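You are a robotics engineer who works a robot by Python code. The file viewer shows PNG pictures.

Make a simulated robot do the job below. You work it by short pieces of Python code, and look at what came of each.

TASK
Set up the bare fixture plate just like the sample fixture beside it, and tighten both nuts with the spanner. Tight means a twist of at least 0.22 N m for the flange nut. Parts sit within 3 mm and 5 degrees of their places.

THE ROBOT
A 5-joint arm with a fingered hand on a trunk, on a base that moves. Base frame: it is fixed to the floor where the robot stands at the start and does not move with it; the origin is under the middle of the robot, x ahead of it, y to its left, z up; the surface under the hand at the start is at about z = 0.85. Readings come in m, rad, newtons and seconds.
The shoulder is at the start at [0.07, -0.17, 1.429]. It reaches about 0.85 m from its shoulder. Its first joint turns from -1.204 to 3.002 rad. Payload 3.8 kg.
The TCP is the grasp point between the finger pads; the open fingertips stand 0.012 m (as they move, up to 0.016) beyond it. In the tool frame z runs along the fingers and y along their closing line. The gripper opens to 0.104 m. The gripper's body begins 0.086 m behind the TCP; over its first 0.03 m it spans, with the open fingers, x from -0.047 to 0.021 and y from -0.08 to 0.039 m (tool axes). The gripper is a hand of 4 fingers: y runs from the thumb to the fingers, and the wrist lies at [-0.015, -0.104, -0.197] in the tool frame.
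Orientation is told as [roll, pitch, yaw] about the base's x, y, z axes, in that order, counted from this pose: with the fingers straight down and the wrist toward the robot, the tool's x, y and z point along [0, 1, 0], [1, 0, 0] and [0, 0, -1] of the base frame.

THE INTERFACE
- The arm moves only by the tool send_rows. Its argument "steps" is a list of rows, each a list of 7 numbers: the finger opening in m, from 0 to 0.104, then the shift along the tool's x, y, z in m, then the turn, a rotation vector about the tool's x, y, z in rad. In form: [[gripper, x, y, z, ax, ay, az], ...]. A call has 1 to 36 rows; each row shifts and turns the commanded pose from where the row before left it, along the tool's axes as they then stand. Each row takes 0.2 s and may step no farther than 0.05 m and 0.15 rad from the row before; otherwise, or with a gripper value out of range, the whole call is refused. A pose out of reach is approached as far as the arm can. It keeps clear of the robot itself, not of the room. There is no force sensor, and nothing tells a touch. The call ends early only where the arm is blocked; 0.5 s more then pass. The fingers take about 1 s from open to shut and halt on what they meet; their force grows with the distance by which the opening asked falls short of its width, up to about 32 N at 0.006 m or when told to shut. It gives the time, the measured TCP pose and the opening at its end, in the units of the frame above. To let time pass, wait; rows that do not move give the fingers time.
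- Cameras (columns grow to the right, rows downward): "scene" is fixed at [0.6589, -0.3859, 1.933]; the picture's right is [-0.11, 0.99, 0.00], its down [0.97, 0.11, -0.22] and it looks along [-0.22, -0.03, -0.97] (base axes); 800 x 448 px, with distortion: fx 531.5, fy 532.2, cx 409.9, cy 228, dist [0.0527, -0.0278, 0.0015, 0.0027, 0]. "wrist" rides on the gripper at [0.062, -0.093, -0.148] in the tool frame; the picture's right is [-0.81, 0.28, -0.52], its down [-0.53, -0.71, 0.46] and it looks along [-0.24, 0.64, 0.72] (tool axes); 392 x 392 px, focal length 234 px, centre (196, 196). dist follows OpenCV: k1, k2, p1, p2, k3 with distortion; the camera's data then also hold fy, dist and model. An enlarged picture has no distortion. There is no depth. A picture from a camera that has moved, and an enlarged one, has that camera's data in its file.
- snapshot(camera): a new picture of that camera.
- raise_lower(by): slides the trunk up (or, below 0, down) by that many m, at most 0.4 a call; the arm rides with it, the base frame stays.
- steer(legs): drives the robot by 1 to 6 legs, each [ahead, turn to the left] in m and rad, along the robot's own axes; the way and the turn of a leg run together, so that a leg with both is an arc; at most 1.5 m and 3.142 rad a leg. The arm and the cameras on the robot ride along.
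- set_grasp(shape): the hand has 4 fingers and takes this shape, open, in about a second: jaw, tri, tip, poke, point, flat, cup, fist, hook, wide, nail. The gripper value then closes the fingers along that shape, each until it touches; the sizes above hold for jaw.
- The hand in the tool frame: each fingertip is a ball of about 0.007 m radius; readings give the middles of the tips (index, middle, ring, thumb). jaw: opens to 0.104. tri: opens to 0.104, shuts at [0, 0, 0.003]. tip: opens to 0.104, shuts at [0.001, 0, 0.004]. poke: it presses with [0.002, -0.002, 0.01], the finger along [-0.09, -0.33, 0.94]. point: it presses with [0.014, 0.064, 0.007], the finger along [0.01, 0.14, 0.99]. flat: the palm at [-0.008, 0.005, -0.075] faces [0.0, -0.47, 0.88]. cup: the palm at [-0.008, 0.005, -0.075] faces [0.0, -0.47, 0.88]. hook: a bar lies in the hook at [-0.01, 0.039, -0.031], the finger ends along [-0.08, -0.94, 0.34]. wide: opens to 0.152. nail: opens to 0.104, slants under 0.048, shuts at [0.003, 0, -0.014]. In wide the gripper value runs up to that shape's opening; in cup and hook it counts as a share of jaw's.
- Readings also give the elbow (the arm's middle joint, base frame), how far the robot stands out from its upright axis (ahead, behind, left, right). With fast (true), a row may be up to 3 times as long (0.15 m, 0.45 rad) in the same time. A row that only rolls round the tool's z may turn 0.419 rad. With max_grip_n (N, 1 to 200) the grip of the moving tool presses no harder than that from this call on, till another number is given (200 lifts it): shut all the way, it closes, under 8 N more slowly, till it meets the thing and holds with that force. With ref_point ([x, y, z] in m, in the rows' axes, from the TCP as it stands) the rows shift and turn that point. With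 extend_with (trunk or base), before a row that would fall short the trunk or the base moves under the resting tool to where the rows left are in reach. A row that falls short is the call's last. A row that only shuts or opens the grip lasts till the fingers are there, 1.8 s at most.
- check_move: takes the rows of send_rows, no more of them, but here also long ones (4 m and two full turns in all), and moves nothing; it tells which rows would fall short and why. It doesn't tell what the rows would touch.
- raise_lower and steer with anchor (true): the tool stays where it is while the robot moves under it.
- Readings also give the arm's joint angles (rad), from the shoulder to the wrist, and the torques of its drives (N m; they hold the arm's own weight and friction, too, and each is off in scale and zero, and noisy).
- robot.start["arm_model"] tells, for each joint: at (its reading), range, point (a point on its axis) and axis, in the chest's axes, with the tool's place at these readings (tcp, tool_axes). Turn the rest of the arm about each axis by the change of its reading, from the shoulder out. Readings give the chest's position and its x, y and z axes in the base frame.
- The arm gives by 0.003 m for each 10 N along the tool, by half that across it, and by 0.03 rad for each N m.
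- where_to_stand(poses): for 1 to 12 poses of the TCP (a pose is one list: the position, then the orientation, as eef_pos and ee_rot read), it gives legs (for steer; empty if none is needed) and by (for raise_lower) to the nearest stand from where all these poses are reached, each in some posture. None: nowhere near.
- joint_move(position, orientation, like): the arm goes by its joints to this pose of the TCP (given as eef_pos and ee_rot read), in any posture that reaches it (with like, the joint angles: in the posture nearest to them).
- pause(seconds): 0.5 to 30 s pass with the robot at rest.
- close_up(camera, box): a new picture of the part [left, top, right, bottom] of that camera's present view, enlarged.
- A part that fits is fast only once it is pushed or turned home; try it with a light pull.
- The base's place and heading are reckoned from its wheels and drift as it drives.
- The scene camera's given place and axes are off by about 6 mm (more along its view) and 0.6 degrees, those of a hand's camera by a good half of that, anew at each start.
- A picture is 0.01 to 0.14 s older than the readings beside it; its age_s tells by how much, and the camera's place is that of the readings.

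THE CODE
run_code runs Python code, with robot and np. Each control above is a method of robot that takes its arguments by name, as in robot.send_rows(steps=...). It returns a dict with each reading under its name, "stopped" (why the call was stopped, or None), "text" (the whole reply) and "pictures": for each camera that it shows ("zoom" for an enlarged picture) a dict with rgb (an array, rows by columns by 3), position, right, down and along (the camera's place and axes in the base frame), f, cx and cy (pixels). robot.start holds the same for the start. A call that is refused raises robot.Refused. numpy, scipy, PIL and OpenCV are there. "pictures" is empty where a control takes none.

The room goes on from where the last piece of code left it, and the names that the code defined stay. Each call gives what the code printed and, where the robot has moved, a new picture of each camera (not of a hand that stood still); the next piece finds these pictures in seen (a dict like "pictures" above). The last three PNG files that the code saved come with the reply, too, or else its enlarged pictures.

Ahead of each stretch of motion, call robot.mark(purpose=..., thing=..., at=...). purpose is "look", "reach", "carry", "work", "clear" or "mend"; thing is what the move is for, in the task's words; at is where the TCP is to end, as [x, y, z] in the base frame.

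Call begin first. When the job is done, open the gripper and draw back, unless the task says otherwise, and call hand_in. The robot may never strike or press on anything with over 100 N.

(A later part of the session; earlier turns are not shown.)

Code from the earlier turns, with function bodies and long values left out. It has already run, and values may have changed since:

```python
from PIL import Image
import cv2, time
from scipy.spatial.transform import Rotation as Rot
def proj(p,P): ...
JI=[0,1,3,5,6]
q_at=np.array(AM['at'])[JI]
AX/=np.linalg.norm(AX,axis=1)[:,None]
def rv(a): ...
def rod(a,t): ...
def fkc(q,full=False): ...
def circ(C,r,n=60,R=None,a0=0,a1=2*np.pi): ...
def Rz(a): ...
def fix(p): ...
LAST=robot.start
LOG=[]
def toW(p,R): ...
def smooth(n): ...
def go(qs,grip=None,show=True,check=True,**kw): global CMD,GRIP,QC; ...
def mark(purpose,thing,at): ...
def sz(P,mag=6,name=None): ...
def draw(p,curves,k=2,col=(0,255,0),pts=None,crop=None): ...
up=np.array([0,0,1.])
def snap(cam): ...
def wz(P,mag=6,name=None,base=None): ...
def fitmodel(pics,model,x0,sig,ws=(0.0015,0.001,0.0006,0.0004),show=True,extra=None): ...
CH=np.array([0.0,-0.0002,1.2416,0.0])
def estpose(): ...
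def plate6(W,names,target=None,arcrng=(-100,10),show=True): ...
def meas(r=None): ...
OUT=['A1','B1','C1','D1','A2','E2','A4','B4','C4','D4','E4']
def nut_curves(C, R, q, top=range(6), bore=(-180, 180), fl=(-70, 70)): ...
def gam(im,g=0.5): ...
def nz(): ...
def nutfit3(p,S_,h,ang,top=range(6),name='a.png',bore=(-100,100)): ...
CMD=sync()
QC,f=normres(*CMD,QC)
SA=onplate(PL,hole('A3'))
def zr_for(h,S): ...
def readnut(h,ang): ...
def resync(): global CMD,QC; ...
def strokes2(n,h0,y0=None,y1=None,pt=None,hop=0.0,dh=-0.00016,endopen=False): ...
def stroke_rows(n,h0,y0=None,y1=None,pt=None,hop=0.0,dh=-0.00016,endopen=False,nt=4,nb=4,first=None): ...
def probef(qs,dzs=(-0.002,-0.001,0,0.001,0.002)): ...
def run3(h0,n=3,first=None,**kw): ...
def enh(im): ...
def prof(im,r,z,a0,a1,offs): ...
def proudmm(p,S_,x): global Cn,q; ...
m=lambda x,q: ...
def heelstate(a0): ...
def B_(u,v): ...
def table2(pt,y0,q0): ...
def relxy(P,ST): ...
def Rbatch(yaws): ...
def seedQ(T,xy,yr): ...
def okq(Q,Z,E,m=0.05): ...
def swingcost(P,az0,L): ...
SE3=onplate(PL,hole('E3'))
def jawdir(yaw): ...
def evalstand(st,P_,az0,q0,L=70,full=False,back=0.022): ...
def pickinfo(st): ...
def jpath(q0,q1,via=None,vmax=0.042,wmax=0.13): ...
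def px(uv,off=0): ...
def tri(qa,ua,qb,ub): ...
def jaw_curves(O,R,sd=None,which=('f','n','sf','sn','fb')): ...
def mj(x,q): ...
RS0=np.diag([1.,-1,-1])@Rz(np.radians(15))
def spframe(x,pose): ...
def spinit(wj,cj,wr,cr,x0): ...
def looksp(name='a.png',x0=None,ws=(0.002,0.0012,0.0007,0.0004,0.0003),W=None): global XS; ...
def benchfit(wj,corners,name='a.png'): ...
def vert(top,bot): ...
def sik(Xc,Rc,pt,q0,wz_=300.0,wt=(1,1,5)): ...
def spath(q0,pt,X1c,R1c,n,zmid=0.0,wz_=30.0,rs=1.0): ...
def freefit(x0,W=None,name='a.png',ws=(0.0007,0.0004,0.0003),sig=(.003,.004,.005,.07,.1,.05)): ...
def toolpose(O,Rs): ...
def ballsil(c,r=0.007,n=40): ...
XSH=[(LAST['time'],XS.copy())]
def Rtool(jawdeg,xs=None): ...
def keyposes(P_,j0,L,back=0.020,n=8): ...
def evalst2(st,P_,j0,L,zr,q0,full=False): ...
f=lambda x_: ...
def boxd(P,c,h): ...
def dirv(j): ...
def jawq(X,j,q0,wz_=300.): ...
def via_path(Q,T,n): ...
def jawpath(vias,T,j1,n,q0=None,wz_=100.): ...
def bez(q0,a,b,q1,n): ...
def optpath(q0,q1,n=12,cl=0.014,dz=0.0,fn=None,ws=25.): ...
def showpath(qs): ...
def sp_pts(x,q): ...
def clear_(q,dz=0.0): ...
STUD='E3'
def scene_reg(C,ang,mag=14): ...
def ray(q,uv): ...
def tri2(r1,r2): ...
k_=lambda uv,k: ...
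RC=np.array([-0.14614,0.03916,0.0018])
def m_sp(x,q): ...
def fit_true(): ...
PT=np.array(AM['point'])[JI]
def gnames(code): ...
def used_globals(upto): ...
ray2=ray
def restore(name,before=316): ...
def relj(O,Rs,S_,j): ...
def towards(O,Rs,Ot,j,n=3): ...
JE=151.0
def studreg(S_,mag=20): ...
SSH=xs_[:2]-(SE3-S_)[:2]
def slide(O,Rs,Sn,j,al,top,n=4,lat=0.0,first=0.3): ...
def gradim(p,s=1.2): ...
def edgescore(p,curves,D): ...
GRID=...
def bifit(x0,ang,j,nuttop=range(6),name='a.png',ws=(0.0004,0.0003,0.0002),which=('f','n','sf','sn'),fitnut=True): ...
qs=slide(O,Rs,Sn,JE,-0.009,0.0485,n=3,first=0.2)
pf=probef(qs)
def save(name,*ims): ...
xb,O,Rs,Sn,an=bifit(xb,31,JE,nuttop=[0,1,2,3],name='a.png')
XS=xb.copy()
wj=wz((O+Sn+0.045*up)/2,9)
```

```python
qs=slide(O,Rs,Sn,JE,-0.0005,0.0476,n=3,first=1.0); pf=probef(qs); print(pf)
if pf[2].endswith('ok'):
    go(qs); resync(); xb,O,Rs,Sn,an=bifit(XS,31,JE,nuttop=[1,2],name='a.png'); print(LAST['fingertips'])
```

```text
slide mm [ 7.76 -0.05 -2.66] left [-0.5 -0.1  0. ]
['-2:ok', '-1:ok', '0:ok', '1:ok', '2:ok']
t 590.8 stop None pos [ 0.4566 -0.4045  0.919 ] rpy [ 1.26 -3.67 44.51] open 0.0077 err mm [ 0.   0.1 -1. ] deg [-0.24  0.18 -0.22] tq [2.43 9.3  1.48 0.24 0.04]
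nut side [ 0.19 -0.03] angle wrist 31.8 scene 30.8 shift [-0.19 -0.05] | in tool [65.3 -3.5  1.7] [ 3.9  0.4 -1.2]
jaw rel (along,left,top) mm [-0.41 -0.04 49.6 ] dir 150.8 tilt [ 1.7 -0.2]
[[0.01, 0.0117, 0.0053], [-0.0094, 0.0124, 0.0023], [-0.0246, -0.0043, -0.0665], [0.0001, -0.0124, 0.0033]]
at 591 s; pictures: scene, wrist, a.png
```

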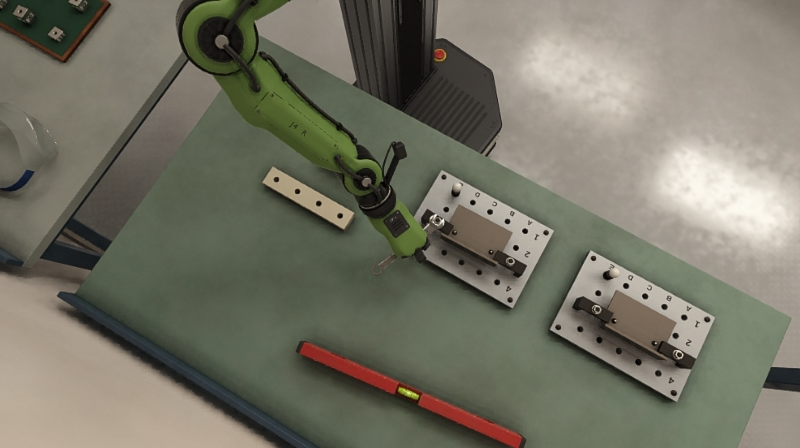

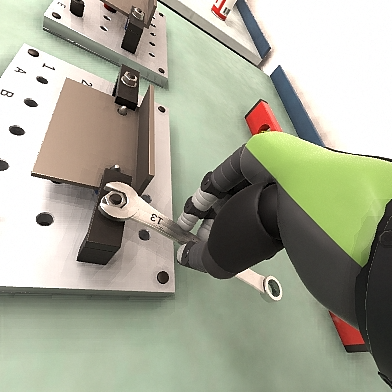

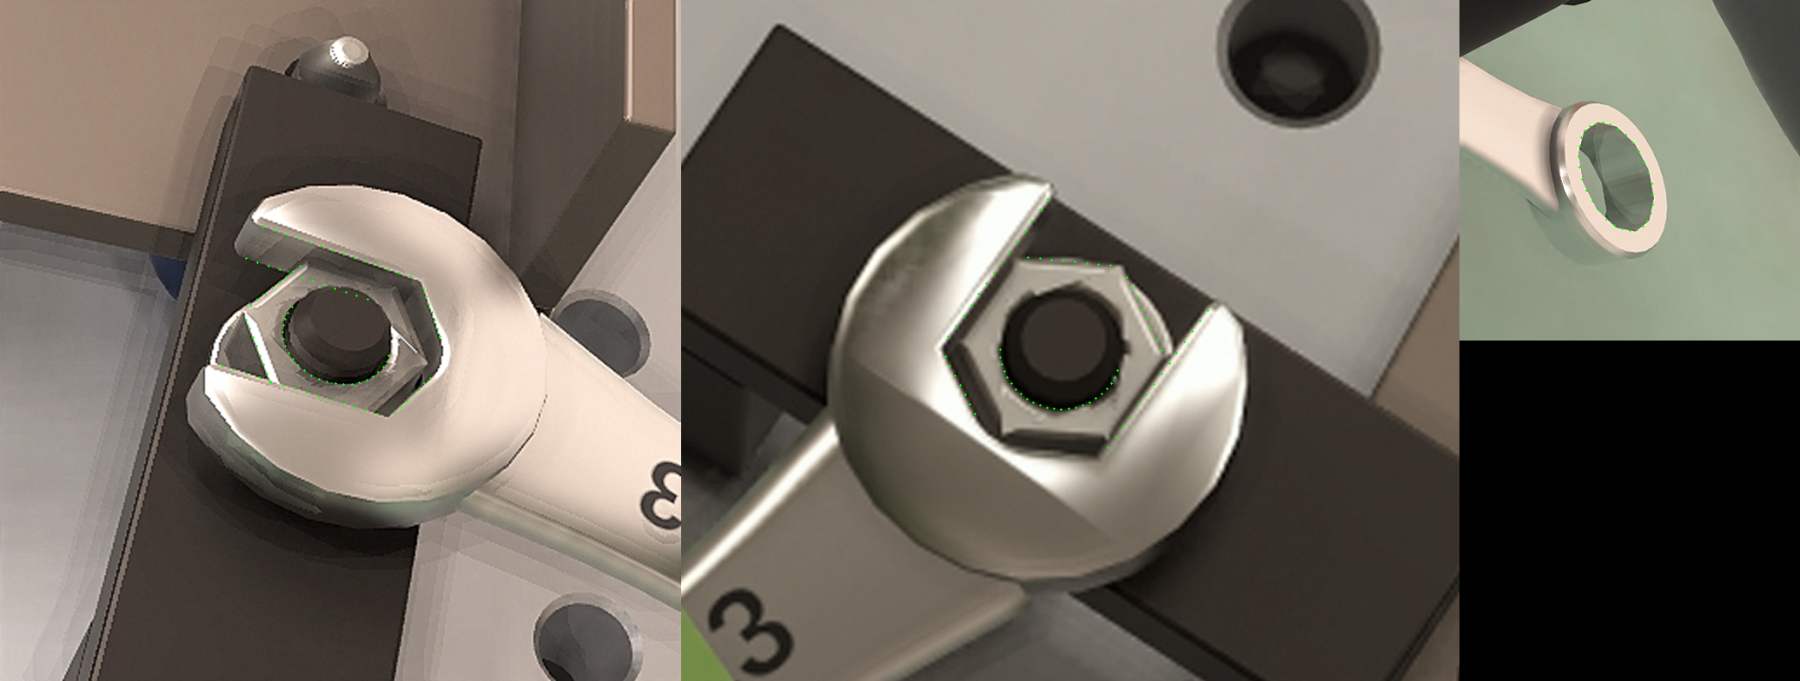

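```python
XS=xb.copy(); XSH.append((LAST['time'],XS.copy()))
def jac_at(q_,pt):
    P_,R_,pts,axs=fkc(q_,True); X_=P_+R_@pt; return np.cross(axs,X_-pts),axs
def twistmap(q_):
    """joint torques for 1 N m of clockwise twist made by a plain push at the grip"""
    P_,R_=fkc(q_); r_=-(R_@XS[:3]); r_[2]=0; t_=np.cross(-up,r_)/(r_@r_); Jv,Jw=jac_at(q_,np.array([0,0,0.004])); return Jv@t_
print('per Nm',twistmap(QC).round(2))
SW={}
def swing_init(O,Sn,fw=0.0002):
    Pc,Rc_=fkc(QC); A_=Rz(CH[3]); d=Sn-O; d[2]=0; ex_=(toW(Pc,Rc_)[1]@rv(XS[3:])@RS0)[:,0]
    SW.update(X=Pc+Rc_@XS[:3]+A_.T@(d+fw*ex_*[1,1,0]),pt=XS[:3].copy(),R=Rc_.copy(),a=0.0,z=0.0,X0=Pc+Rc_@XS[:3],log=[])
def swing_qs(a1,z1=None,n=2,dX=None):
    z1=SW['z'] if z1 is None else z1; q_=QC; out=[]; Xn=SW['X']+(0 if dX is None else Rz(CH[3]).T@dX)
    for s_ in smooth(n):
        a_=SW['a']+(a1-SW['a'])*s_; q_,e_,d_=sik(SW['X0']+(Xn-SW['X0'])*s_+(SW['z']+(z1-SW['z'])*s_)*up,Rz(-np.radians(a_))@SW['R'],SW['pt'],q_); out.append(q_)
    return out,Xn,z1,e_
def swing(a1,z1=None,n=2,dX=None,**kw):
    qs_,Xn,z1,e_=swing_qs(a1,z1,n,dX); go(qs_,show=False,**kw); resync(); SW.update(a=a1,z=z1,X=Xn,X0=Xn)
    p_,R_=meas(); pc,Rc_=toW(*CMD); e=Rc_.T@(p_-pc)*1e3; tq=np.array(LAST['joint torques'])[JI]; SW['log'].append((a1,e,tq))
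    print('t',LAST['time'],'a',a1,'tilt',e_[:2].round(1),'err tool mm',e.round(1),'deg',np.degrees(Rot.from_matrix(Rc_.T@R_).as_rotvec()).round(2),'tq',tq,'per Nm',twistmap(QC).round(1),'open',LAST['opening'])
swing_init(O,Sn)
qs_all,_,_,_=swing_qs(70,-0.002,n=12); print(probef(qs_all)); print([ {k:round(v*1e3) for k,v in clear_(q_).items() if k in('wall','ball')} for q_ in qs_all[::3]])
mark('work','nut on E3',toW(*fkc(qs_all[5]))[0])
swing(9,-0.002,n=3)
xb,O,Rs,Sn,an=bifit(XS,29,JE-9,nuttop=[1,2],name='a.png'); print(LAST['fingertips'])
```

```text
per Nm [-7.32 -4.05 -0.27 -0.28 -0.2 ]
['-2:ok', '-1:ok', '0:ok', '1:ok', '2:ok']
[{'wall': 9, 'ball': 61}, {'wall': 10, 'ball': 60}, {'wall': 11, 'ball': 59}, {'wall': 12, 'ball': 58}]
t 591.9 a 9 tilt [ 1.2 -0.1] err tool mm [-0.6  1.8 -0.2] deg [0.04 0.05 0.07] tq [2.21 9.46 2.79 0.56 0.16] per Nm [-7.  -4.2  0.8  0.  -0.2] open 0.0078
nut side [ 0.07 -0.11] angle wrist 24.0 scene 23.4 shift [ 0.18 -0.01] | in tool [64.9 -2.3  0.4] [ 4.8  2.5 -0.7]
jaw rel (along,left,top) mm [-0.85 -1.01 48.51] dir 141.5 tilt [4.1 1. ]
[[0.01, 0.0117, 0.0053], [-0.0094, 0.0124, 0.0023], [-0.0246, -0.0043, -0.0665], [0.0001, -0.0124, 0.0033]]
at 592 s; pictures: scene, wrist, a.png
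```

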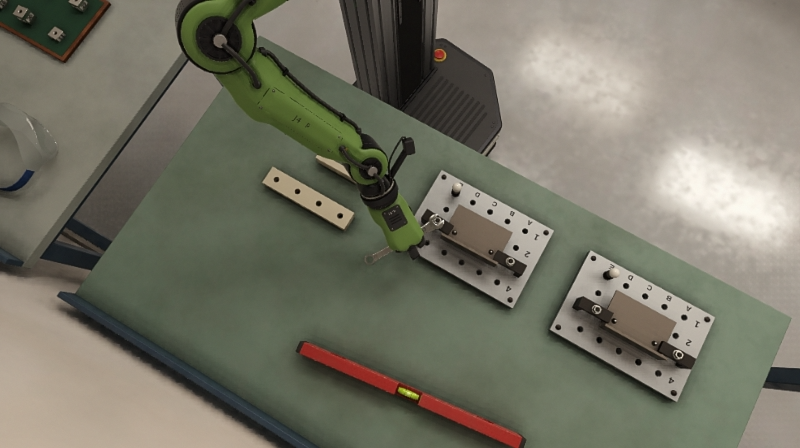

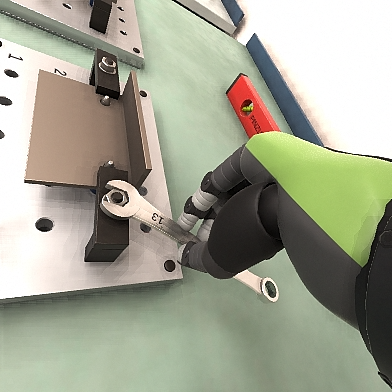

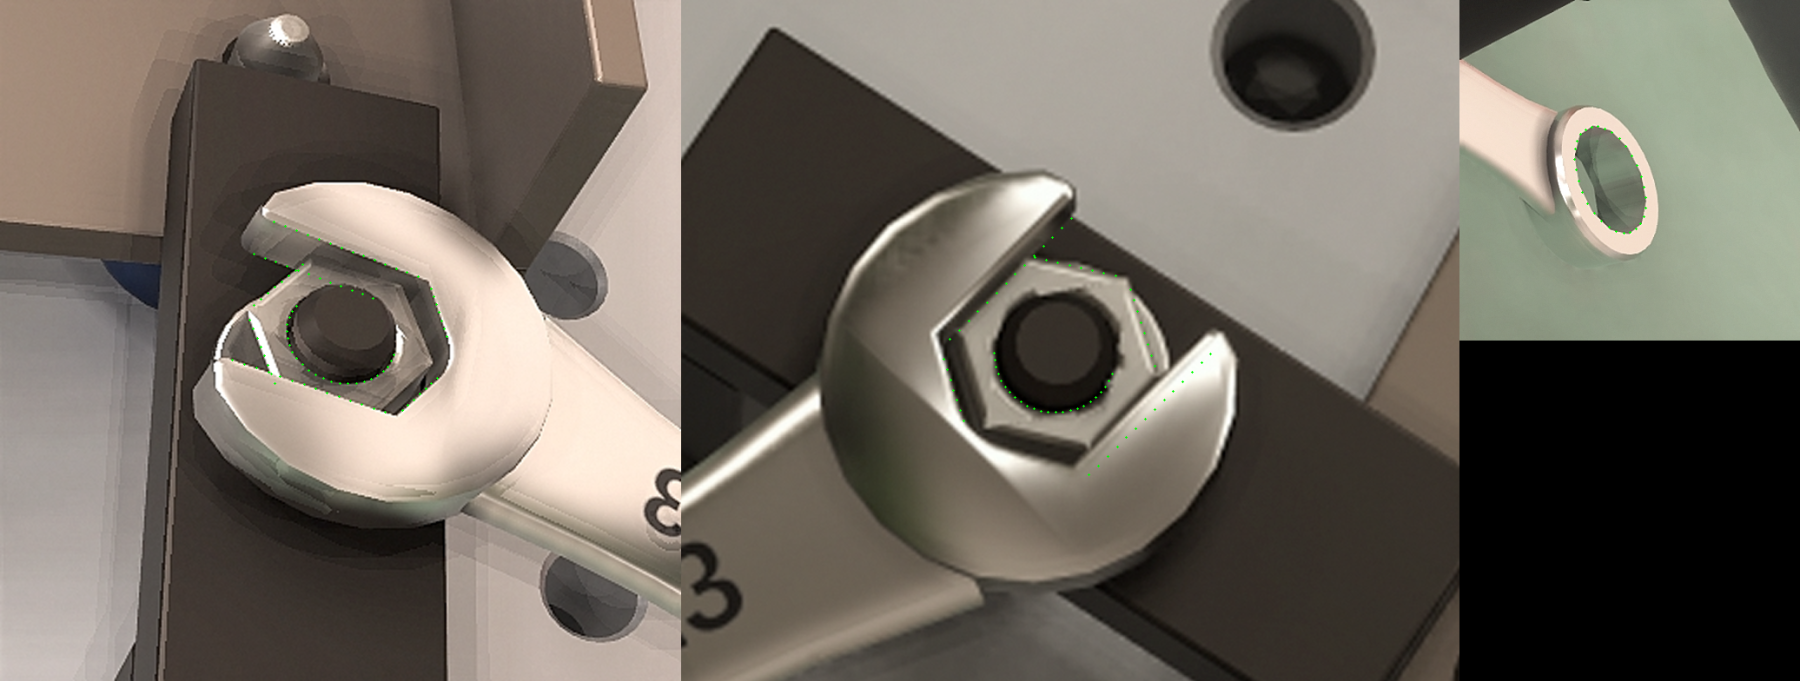

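```python
LG=[l for l in LOG if 'joint torques' in l and 'joint angles' in l]; print(len(LG))
QL=np.array([np.array(l['joint angles'])[JI] for l in LG]); TL=np.array([np.array(l['joint torques'])[JI] for l in LG]); tL=np.array([l['time'] for l in LG])
def linkframes(q_):
    R_=np.eye(3); t_=np.zeros(3); out=[]
    for i in range(5):
        p_,a_=R_@PT[i]+t_,R_@AX[i]; Ri=rod(AX[i],q_[i]-q_at[i]); t_=R_@(PT[i]-Ri@PT[i])+t_; R_=R_@Ri; out.append((p_,a_,R_))
    return out
def gfeat(q_,i):
    F=linkframes(q_); a_=F[i][1]; return np.r_[[a_@np.cross(F[k][2][:,j],up) for k in range(i,5) for j in range(3)],1.0]
SG=np.zeros_like(QL)
for n_ in range(1,len(QL)):
    d=QL[n_]-QL[n_-1]; SG[n_]=np.where(np.abs(d)>0.006,np.sign(d),SG[n_-1]*1.0)
GM={}
for i in range(5):
    Xf=np.array([np.r_[gfeat(q_,i),s_[i]] for q_,s_ in zip(QL,SG)]); y=TL[:,i]; w=np.ones(len(y))
    for it in range(15):
        c=np.linalg.solve((Xf*w[:,None]).T@Xf+1e-3*np.eye(Xf.shape[1]),(Xf*w[:,None]).T@y); r_=y-Xf@c; s_=1.48*np.median(np.abs(r_)); w=1/(1+(r_/(2*s_))**2)
    GM[i]=c; print(i,'friction',c[-1].round(2),'sd',s_.round(2),'last',r_[-9:].round(2))
print(tL[-9:]); print(SG[-9:].T)
```

```text
263
0 friction -0.05 sd 0.48 last [ 0.5   0.21 -0.18  0.73  0.96 -0.36 -0.38  0.54  0.39]
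1 friction -0.06 sd 0.55 last [-0.32 -0.16  0.64 -0.13 -1.19  0.53  0.3  -0.34  0.15]
2 friction 0.0 sd 0.3 last [0.09 0.16 0.19 0.92 3.73 0.31 0.16 0.24 1.3 ]
3 friction -0.01 sd 0.12 last [ 0.13 -0.11 -0.07  0.47  1.6  -0.08 -0.09  0.08  0.48]
4 friction -0.0 sd 0.05 last [-0.01 -0.06  0.03  0.08  0.2   0.06  0.03 -0.04  0.09]
[581.8 584.6 585.4 586.2 587.2 588.3 590.  590.8 591.9]
[[-1. -1. -1. -1. -1. -1. -1.  1. -1.]
 [ 1.  1. -1. -1. -1.  1.  1. -1. -1.]
 [ 1. -1. -1.  1.  1. -1.  1.  1.  1.]
 [-1.  1.  1. -1.  1.  1. -1. -1. -1.]
 [ 1. -1. -1. -1. -1.  1. -1. -1.  1.]]
at 592 s; pictures: none, as the robot has not moved
```

```python
for i in range(3):
    r=robot.snapshot(camera='wrist'); print({k:r[k] for k in r if k not in('pictures','text')})
r=robot.check_move(steps=[[0,0,0,0,0,0,0]]); print({k:r[k] for k in r if k not in('pictures','text')})
```

```text
{'stopped': None, 'taken': ''}
{'stopped': None, 'taken': ''}
{'stopped': None, 'taken': ''}
{'stopped': None, 'every row is in reach': '', 'fingertips at the last pose, as now bent (base frame)': [[0.473, -0.381, 0.914], [0.485, -0.396, 0.916], [0.481, -0.422, 0.983], [0.461, -0.404, 0.915]]}
at 592 s; pictures: scene, wrist
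```

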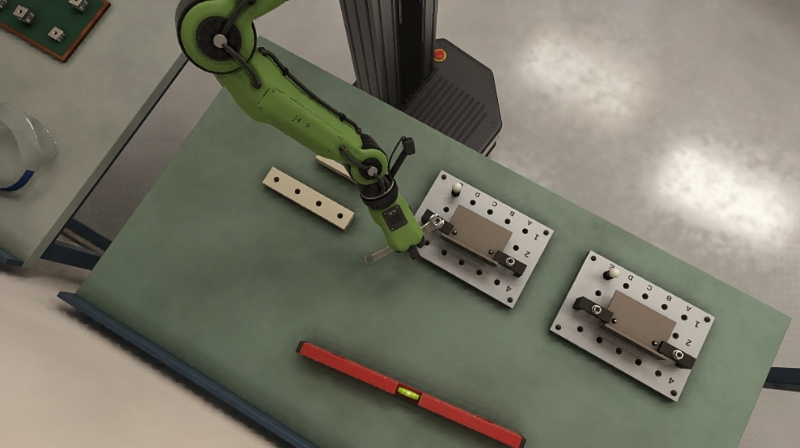

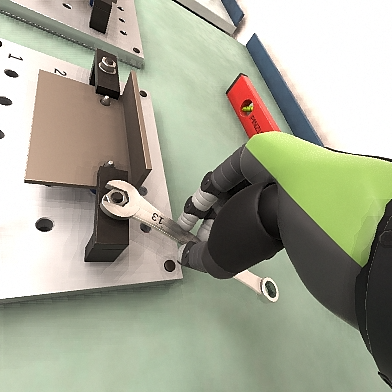

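```python
TSD=np.array([0.48,0.55,0.3,0.12,0.05])
def tres(r=None):
    r=r or LAST; q_=np.array(r['joint angles'])[JI]; return np.array(r['joint torques'])[JI]-np.array([np.r_[gfeat(q_,i),0]@GM[i] for i in range(5)])
def wrench(res=None,nrd=1):
    """force of the hand on the spanner (tool axes) and the clockwise twist about the jaw's middle"""
    res=tres() if res is None else res; P_,R_=fkc(QC); Jv,Jw=jac_at(QC,np.array([0,0,0.004])); A_=np.c_[Jv@R_,Jw@R_]; pr=np.array([10,10,2,0.03,0.05,0.1]); sd=TSD/np.sqrt(nrd)
    C_=np.linalg.inv((A_/sd[:,None]).T@(A_/sd[:,None])+np.diag(1/pr**2)); w=C_@(A_/sd[:,None]).T@(res/sd)
    u=R_.T@(-up); r_=np.array([0,0,0.004])-XS[:3]; g=np.r_[np.cross(u,r_),u]
    return w,g@w,np.sqrt(g@C_@g)
def swing(a1,z1=None,n=2,dX=None,**kw):
    qs_,Xn,z1,e_=swing_qs(a1,z1,n,dX); go(qs_,show=False,**kw); resync(); SW.update(a=a1,z=z1,X=Xn,X0=Xn)
    p_,R_=meas(); pc,Rc_=toW(*CMD); e=Rc_.T@(p_-pc)*1e3; w,T_,sd=wrench(); SW['log'].append((a1,e,tres(),T_))
    print('t',LAST['time'],'a',a1,'err tool mm',e.round(1),'res',tres().round(2),'F',w[:3].round(1),'Mz %.2f twist %.2f +-%.2f'%(w[5],T_,sd),'open',LAST['opening']); return T_,w
print(wrench())
for a_ in (15,21,27):
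    T_,w=swing(a_)
    if T_>0.16 or np.linalg.norm(w[:3])>6: break
xb,O,Rs,Sn,an=bifit(xb,23.7-(SW['a']-9),JE-SW['a'],nuttop=[1,2],name='a.png'); print(LAST['fingertips'])
```

```text
(array([ 2.3124, -0.2159, -0.6056,  0.0001, -0.0032, -0.0005]), np.float64(0.0074070318072582885), np.float64(0.10582529597273163))
t 592.7 a 15 err tool mm [-0.1 -0.  -0.6] res [ 0.34 -0.71  0.59  0.45 -0.01] F [ 1.7 -0.1  1.2] Mz -0.05 twist -0.06 +-0.10 open 0.0078
t 593.6 a 21 err tool mm [-0.6  0.7 -1. ] res [-0.49  0.58  0.13  0.26  0.03] F [ 0.7 -0.2  0.5] Mz -0.01 twist 0.00 +-0.10 open 0.0077
t 594.4 a 27 err tool mm [-1.1  0.5 -1.5] res [ 0.48 -0.51  0.87  0.15 -0.05] F [ 0.8 -1.1 -1.1] Mz -0.05 twist 0.02 +-0.10 open 0.0077
nut side [-0.18 -0.17] angle wrist 5.6 scene 5.8 shift [0.22 0.05] | in tool [65.5 -3.1  0.1] [ 5.4  2.3 -1. ]
jaw rel (along,left,top) mm [-0.51 -0.26 49.68] dir 123.7 tilt [3.6 1.3]
[[0.0102, 0.0127, 0.0035], [-0.0094, 0.0124, 0.0023], [-0.0246, -0.0043, -0.0665], [0.0001, -0.0124, 0.0033]]
at 594 s; pictures: scene, wrist, a.png
```

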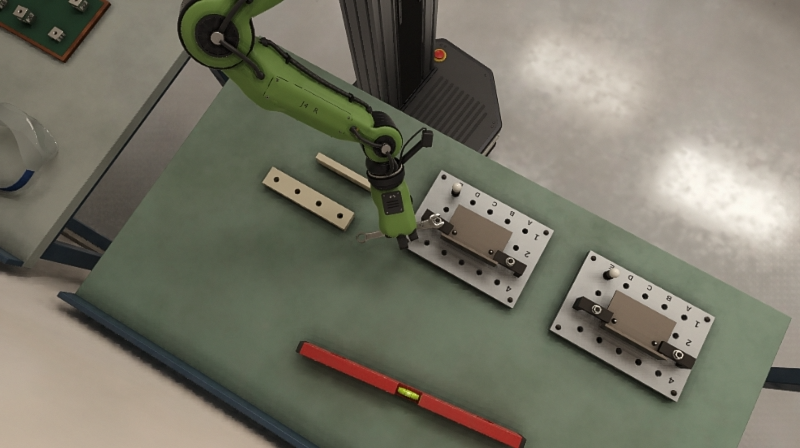

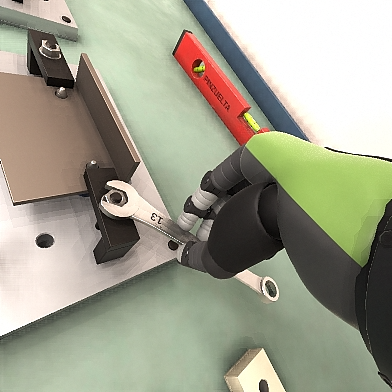

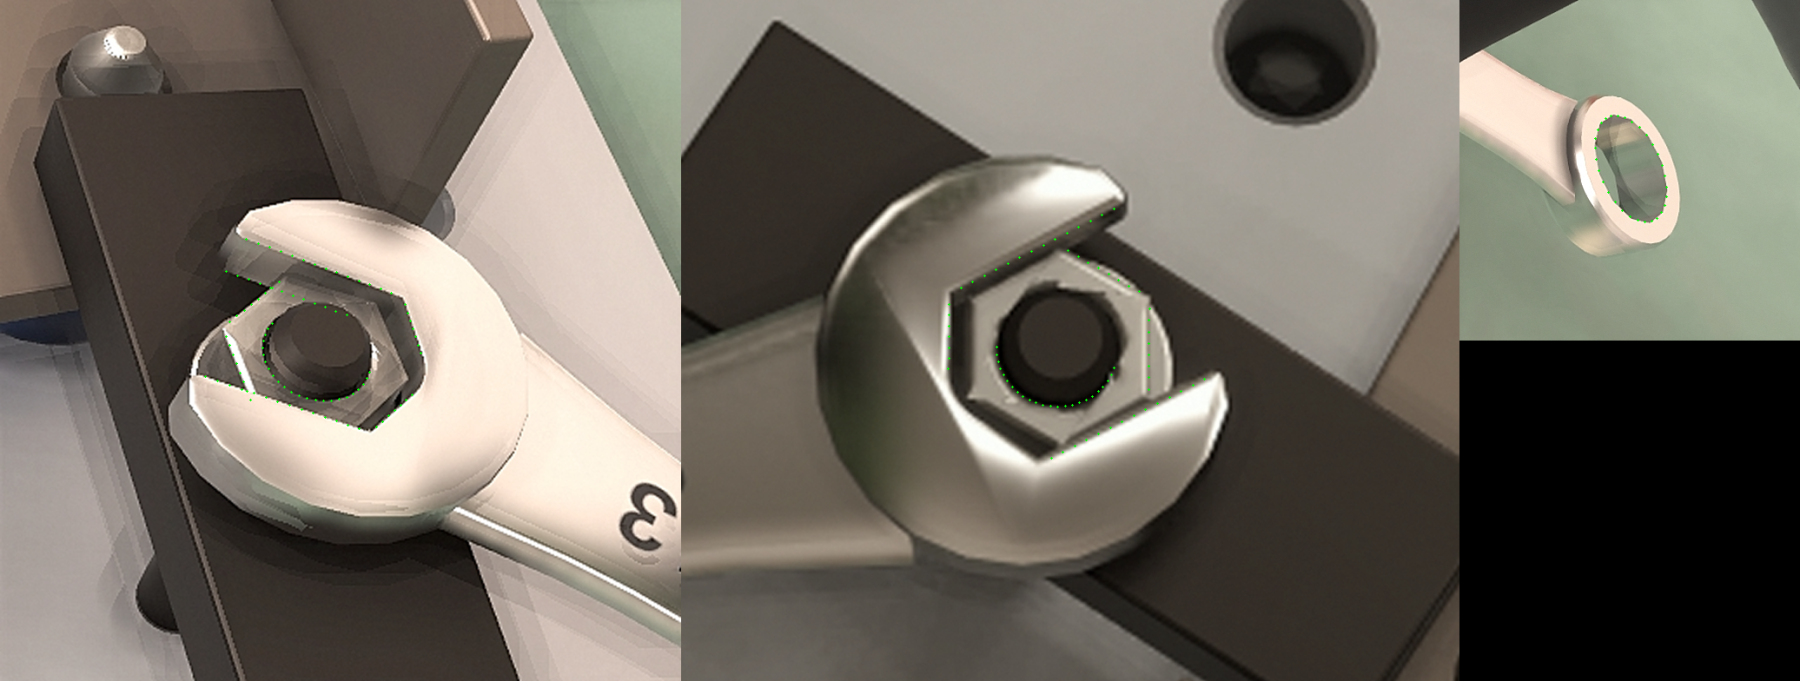

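```python
XS=xb.copy(); XSH.append((LAST['time'],XS.copy()))
for a_ in (34,41,48,55,62):
    T_,w=swing(a_)
    if T_>0.18 or np.linalg.norm(w[:3])>6: break
xb,O,Rs,Sn,an=bifit(xb,23.7-(SW['a']-9)+60,JE-SW['a'],nuttop=[0,1],name='a.png'); print(LAST['fingertips'])
```

```text
t 595.0 a 34 err tool mm [ 0.7 -0.7 -1.3] res [ 0.03 -0.41  0.19 -0.11 -0.09] F [-0.5 -0.8 -0.8] Mz -0.05 twist 0.01 +-0.10 open 0.0077
t 595.9 a 41 err tool mm [ 0.1  0.7 -2.1] res [-0.6   0.61  0.43 -0.28 -0.  ] F [-1.2 -1.3 -2.5] Mz 0.03 twist 0.13 +-0.10 open 0.0081
t 596.9 a 48 err tool mm [-1.1  0.2 -1.4] res [ 0.01  0.67 -0.24  0.02 -0.03] F [0.  1.1 0.2] Mz -0.05 twist -0.12 +-0.10 open 0.0
t 598.2 a 55 err tool mm [-0.7  0.2 -1.2] res [ 0.32  0.69 -0.07  0.   -0.02] F [ 0.2  1.1 -0.4] Mz -0.04 twist -0.11 +-0.10 open 0.0
t 598.9 a 62 err tool mm [ 0.6 -1.2 -0.3] res [ 0.69  0.67 -0.22 -0.1  -0.  ] F [ 0.1  1.8 -0.7] Mz -0.02 twist -0.14 +-0.10 open 0.0
nut side [-0.03 -0.09] angle wrist 31.7 scene 32.7 shift [0.09 0.03] | in tool [69.  -2.  -1.3] [ 5.9  2.3 -0.7]
jaw rel (along,left,top) mm [ 2.39 -1.33 51.18] dir 88.6 tilt [4.4 2.1]
[[0.0094, 0.0046, 0.0037], [-0.0089, 0.0041, 0.003], [-0.0258, -0.0044, -0.0663], [-0.0005, -0.0019, 0.0022]]
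at 599 s; pictures: scene, wrist, a.png
```

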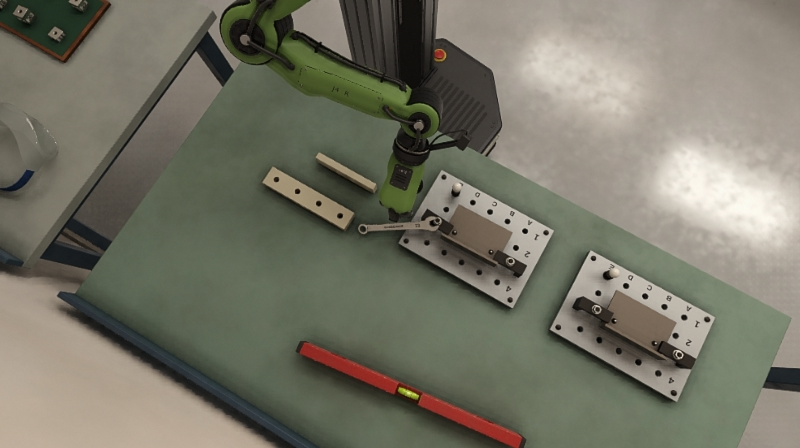

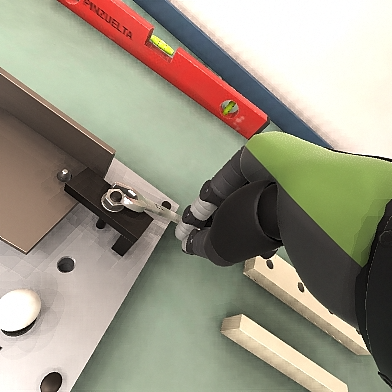

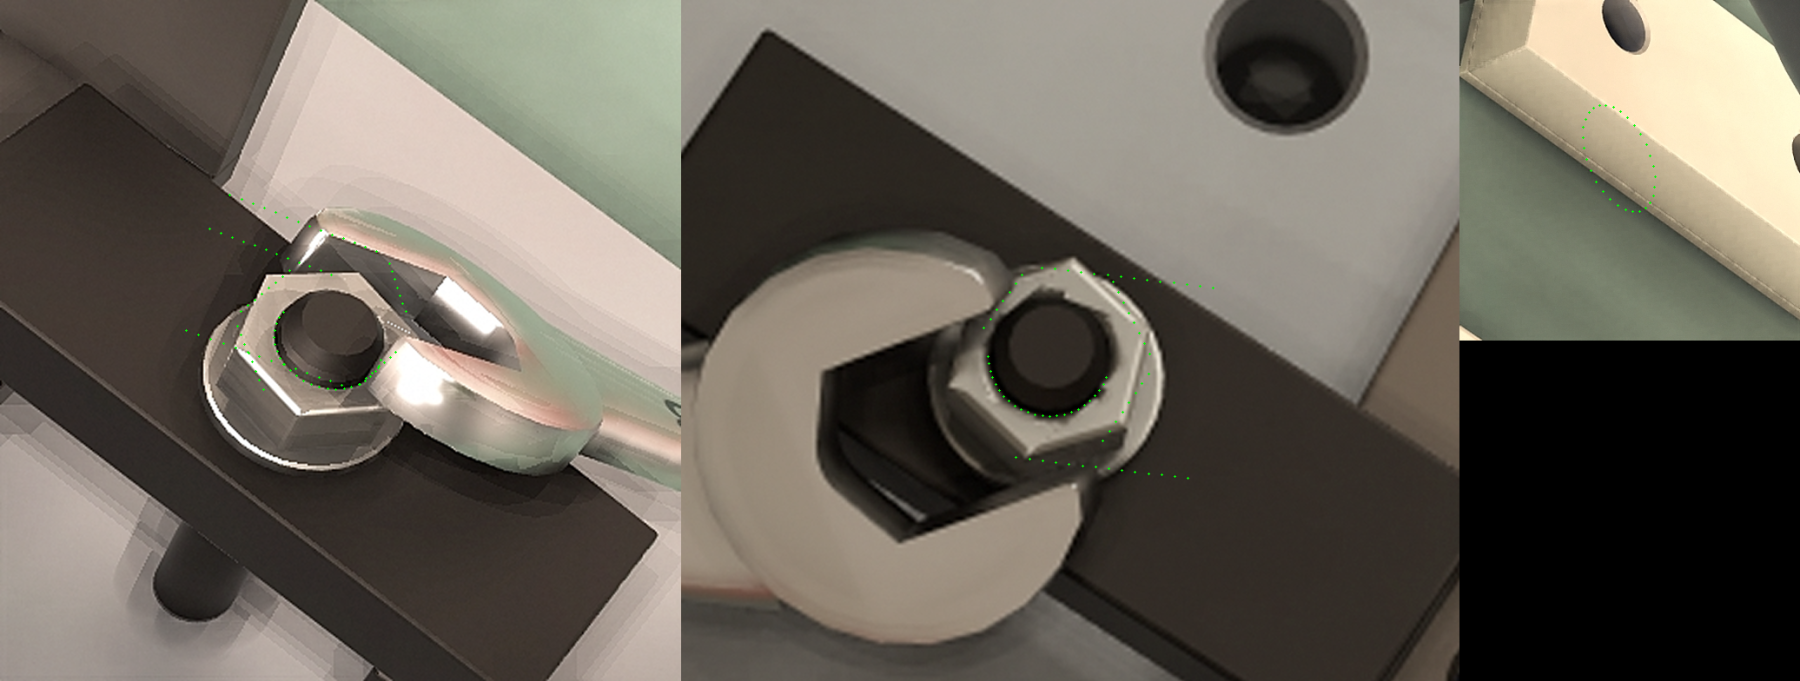

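```python
ps=sz(np.array([0.425,-0.43,0.89]),5.5); save('s.png',cv2.resize(gam(ps['rgb'],0.8),None,fx=2,fy=2,interpolation=cv2.INTER_CUBIC))
W=snap('wrist'); wj=wz(np.array([0.41,-0.39,0.91]),2.6,base=W); save('w.png',cv2.resize(gam(wj['rgb'],0.8),None,fx=3,fy=3,interpolation=cv2.INTER_CUBIC))
print(toW(*CMD)[0],QC)
```

```text
[ 0.3916 -0.4237  0.918 ] [-0.5475  0.8218  2.0258 -1.4565  1.7986]
at 599 s; pictures: s.png, w.png
```

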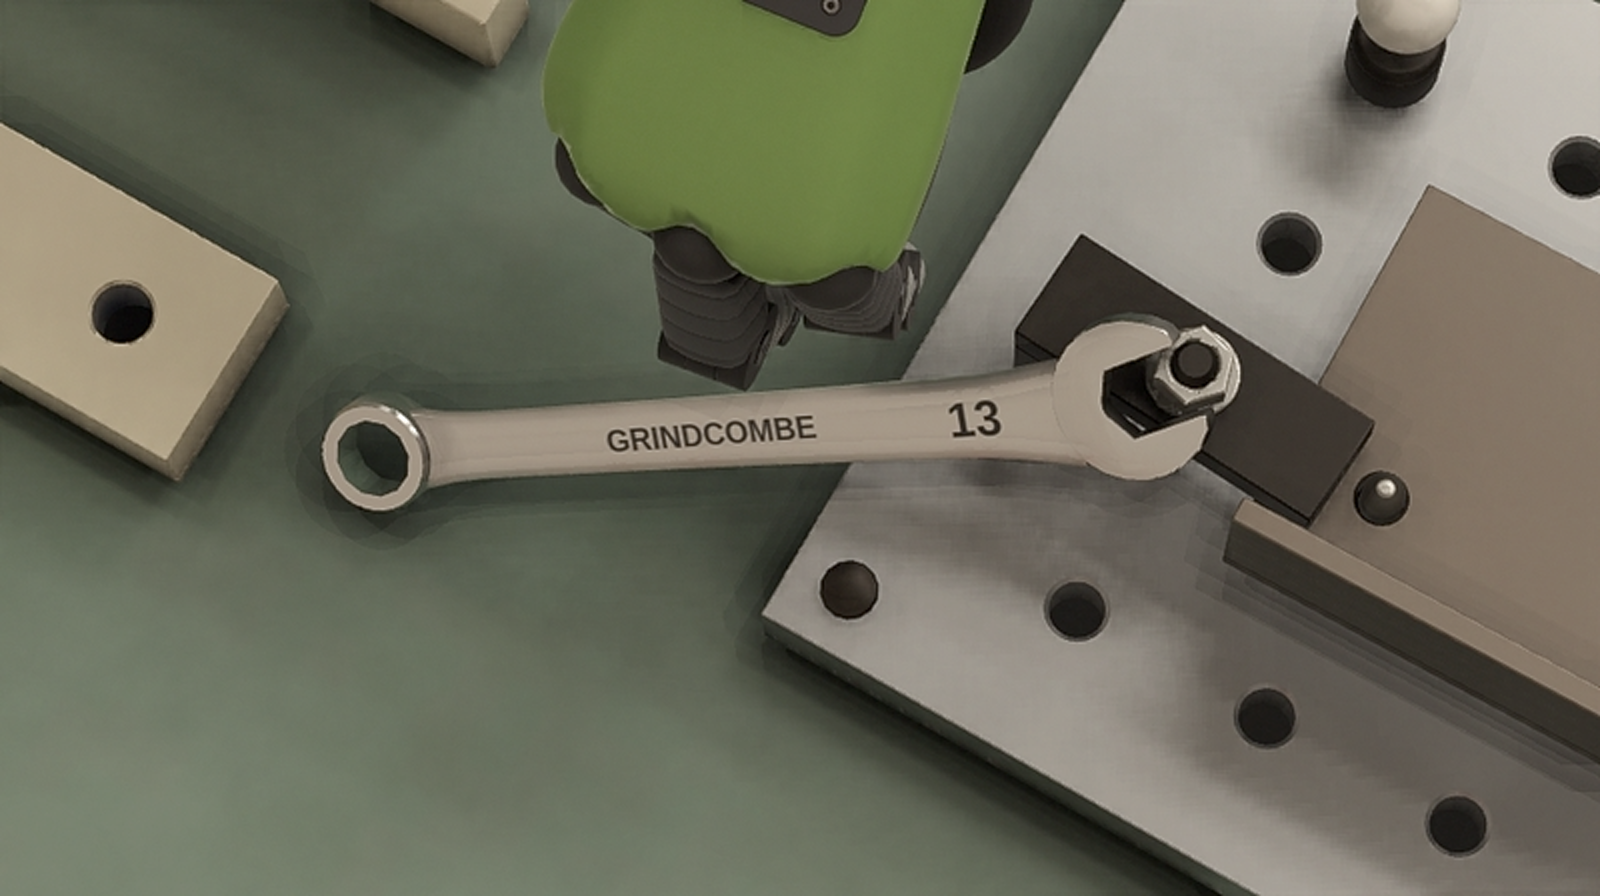

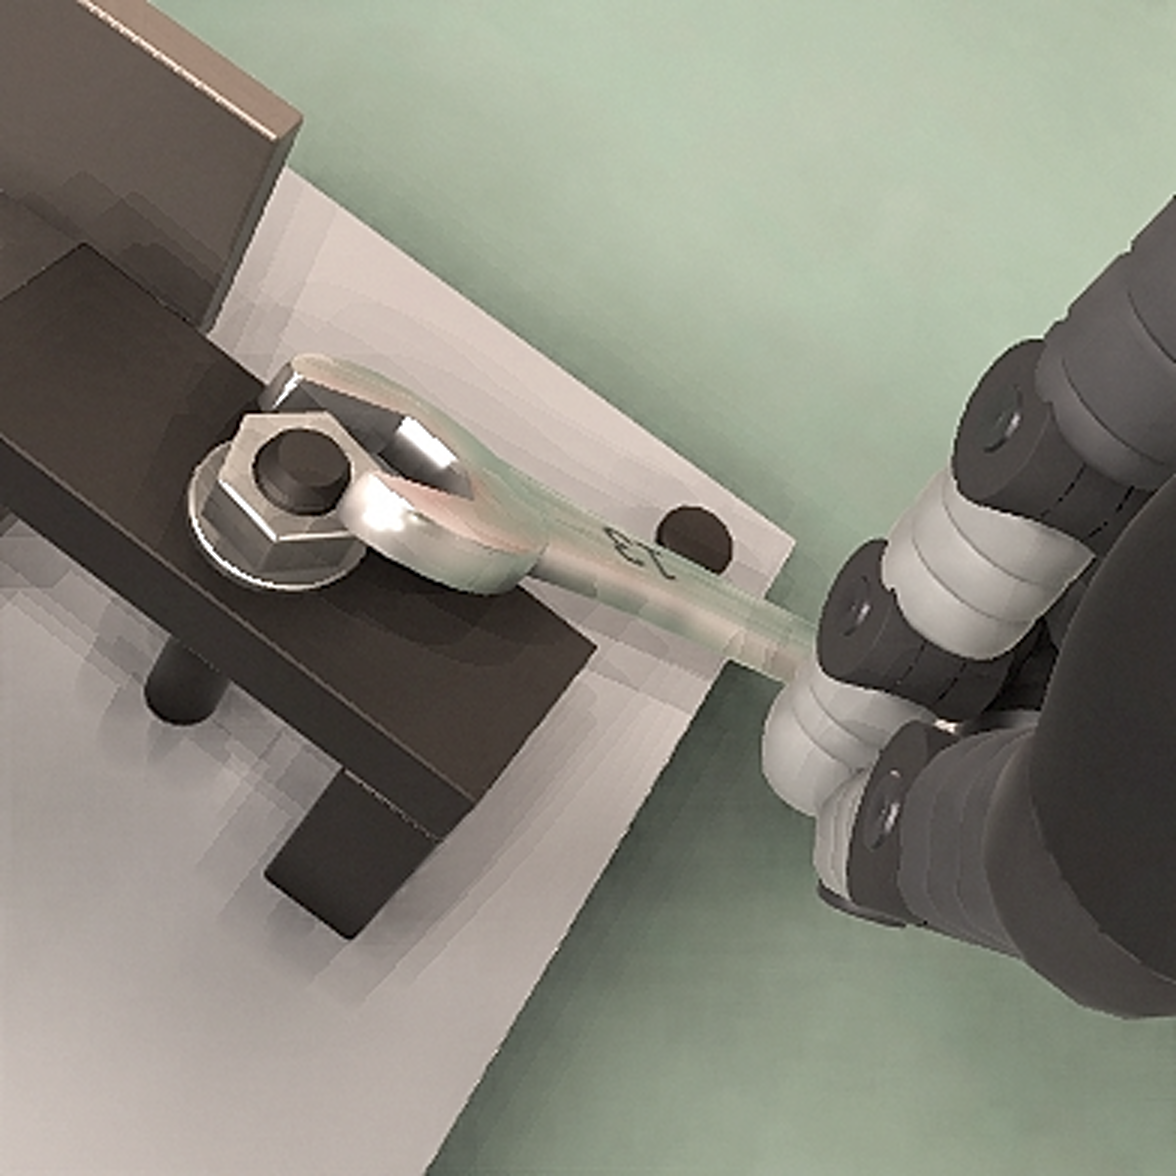

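```python
P_,R_=wj['pose']; qW=fix(wj)
def onx(uv,xp,k=3):
    o_,d_=ray2(qW,k_(uv,k)); o_=R_.T@(o_-P_); d_=R_.T@d_; return (o_+d_*(xp-o_[0])/d_[0])*1e3
for nm,uv,xs in (('index DIP',(858,608),(0.015,0.018,0.021)),('index PIP',(1000,428),(0.015,0.018,0.022)),('thumb IP',(883,808),(0.006,0.009,0.012))):
    print(nm,[onx(uv,x_).round(1) for x_ in xs])
ft=np.array(LAST['fingertips']); print(ft)
wj2=wz(P_+R_@np.array([0.005,0.005,-0.012]),3.2,base=W)
cs=[P_+(c+0.007*np.c_[np.cos(np.linspace(0,6.28,30)),np.sin(np.linspace(0,6.28,30)),np.zeros(30)]@np.array([fix(wj2)['right'],fix(wj2)['down'],fix(wj2)['along']])@R_)@R_.T for c in ft[[0,1,3]]]
save('w.png',draw(dict(wj2,rgb=gam(wj2['rgb'],0.7)),cs,k=3))
for t_,x_ in XSH: 
    Rr=rv(x_[3:])@RS0; hd=Rr@RC/np.linalg.norm(RC); m=x_[:3]+Rr@[0,0,-0.0023]; print(t_,[((m+hd*(xx-m[0])/hd[0])*1e3).round(1)[1:] for xx in (0.009,-0.009)],np.degrees(x_[3:]).round(1))
```

```text
index DIP [array([15. , 11.9, -6.2]), array([ 18. ,   5.1, -15.4]), array([ 21. ,  -1.8, -24.6])]
index PIP [array([ 15. ,  23.8, -26.6]), array([ 18. ,  16.2, -34.5]), array([ 22.,   6., -45.])]
thumb IP [array([ 6. , -7.2, -7.7]), array([  9. , -11.9, -15.3]), array([ 12. , -16.6, -22.9])]
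[[ 0.0094  0.0046  0.0037]
 [-0.0089  0.0041  0.003 ]
 [-0.0258 -0.0044 -0.0663]
 [-0.0005 -0.0019  0.0022]]
576.7 [array([-1.9,  4.2]), array([-1.1,  3.7])] [ 2.7 -1.  -2.5]
578.0 [array([-1.8,  4.2]), array([-1.1,  3.8])] [ 2.7 -0.9 -2.4]
581.8 [array([-1.6,  4.4]), array([-0.9,  3.8])] [ 2.7 -1.1 -2.3]
584.6 [array([-2.9,  3.3]), array([-2. ,  2.6])] [ 0.5 -1.7 -2.9]
586.2 [array([-2.4,  4. ]), array([-1.8,  2.7])] [ 2.2 -3.5 -1.8]
590.0 [array([-2.5,  3.9]), array([-2. ,  3.3])] [ 3.4 -1.2 -1.3]
590.8 [array([-2.4,  3.8]), array([-2.1,  3.7])] [ 3.9  0.4 -1.2]
594.4 [array([-2.4,  4. ]), array([-2.1,  4.5])] [ 5.4  2.3 -1. ]
at 599 s; pictures: w.png
```

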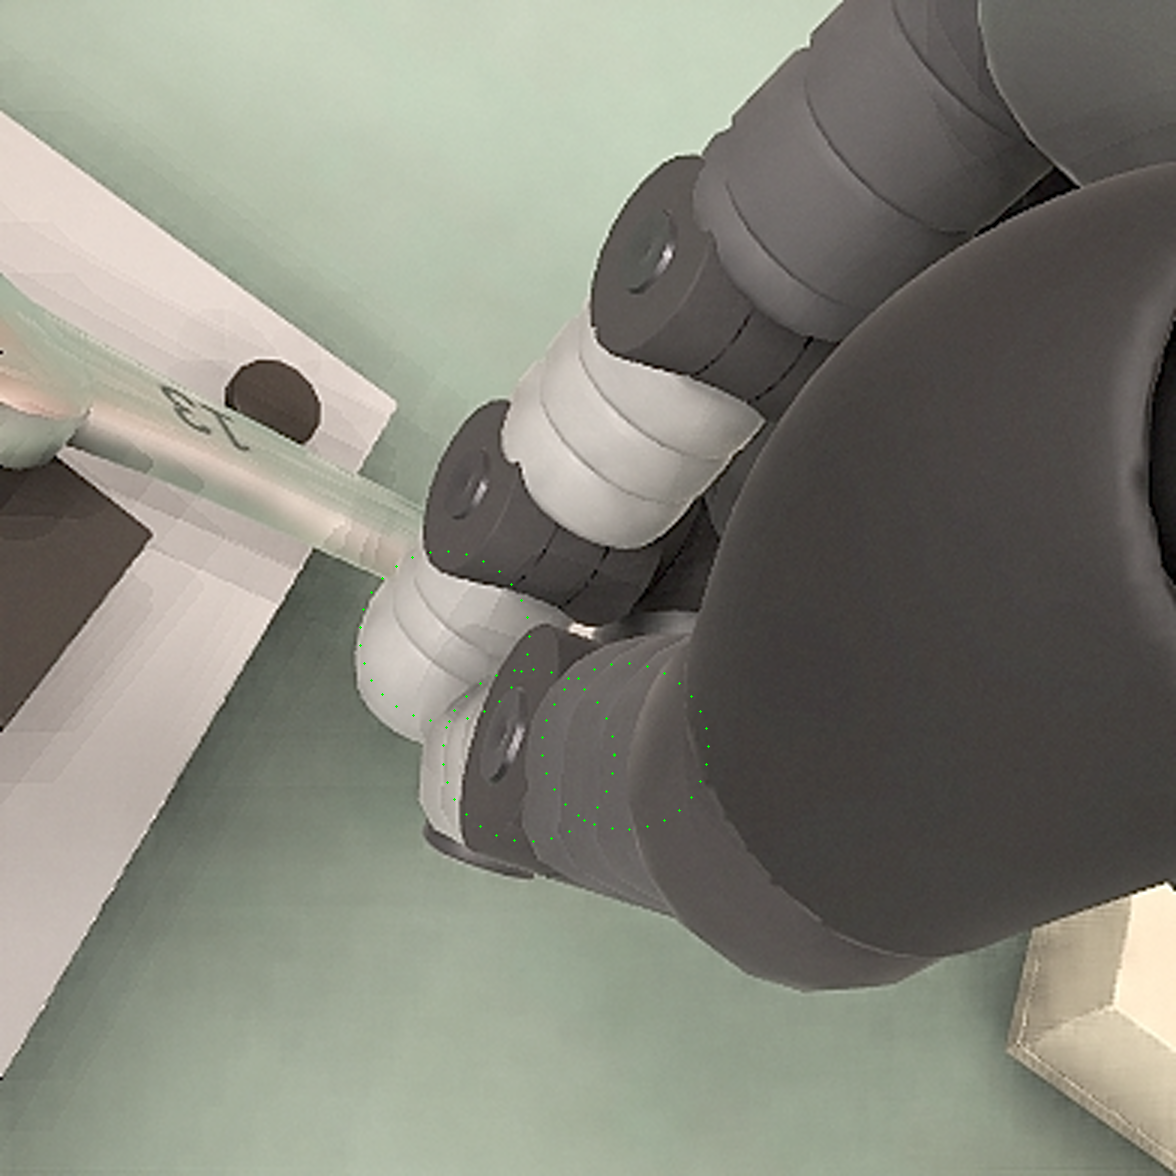

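```python
W=snap('wrist'); F_,Rp=plate6(W,OUT); S_=F_('E3'); print(S_,SE3)
pn=wz(S_+0.046*up,10,base=W); xn=nutfit3(pn,S_,0.0478,49,top=[0,1,2],name='n.png')
ps=sz(S_+np.array([0.003,-0.012,0.048]),22); save('s.png',cv2.resize(gam(ps['rgb'],0.9),None,fx=2,fy=2,interpolation=cv2.INTER_CUBIC))
wj=wz(S_+np.array([0.003,-0.012,0.048]),6,base=W); save('w.png',cv2.resize(gam(wj['rgb'],0.9),None,fx=3,fy=3,interpolation=cv2.INTER_CUBIC))
```

```text
plate6 mm/mrad [ 0.4   1.84  0.01 -0.    0.   -0.04] ['E2'] rms 0.01
[ 0.4083 -0.3592  0.8698] [ 0.4079 -0.3611  0.8698]
by plate: top 47.83 side [-0.02 -0.11] angle 52.5
at 599 s; pictures: n.png, s.png, w.png
```

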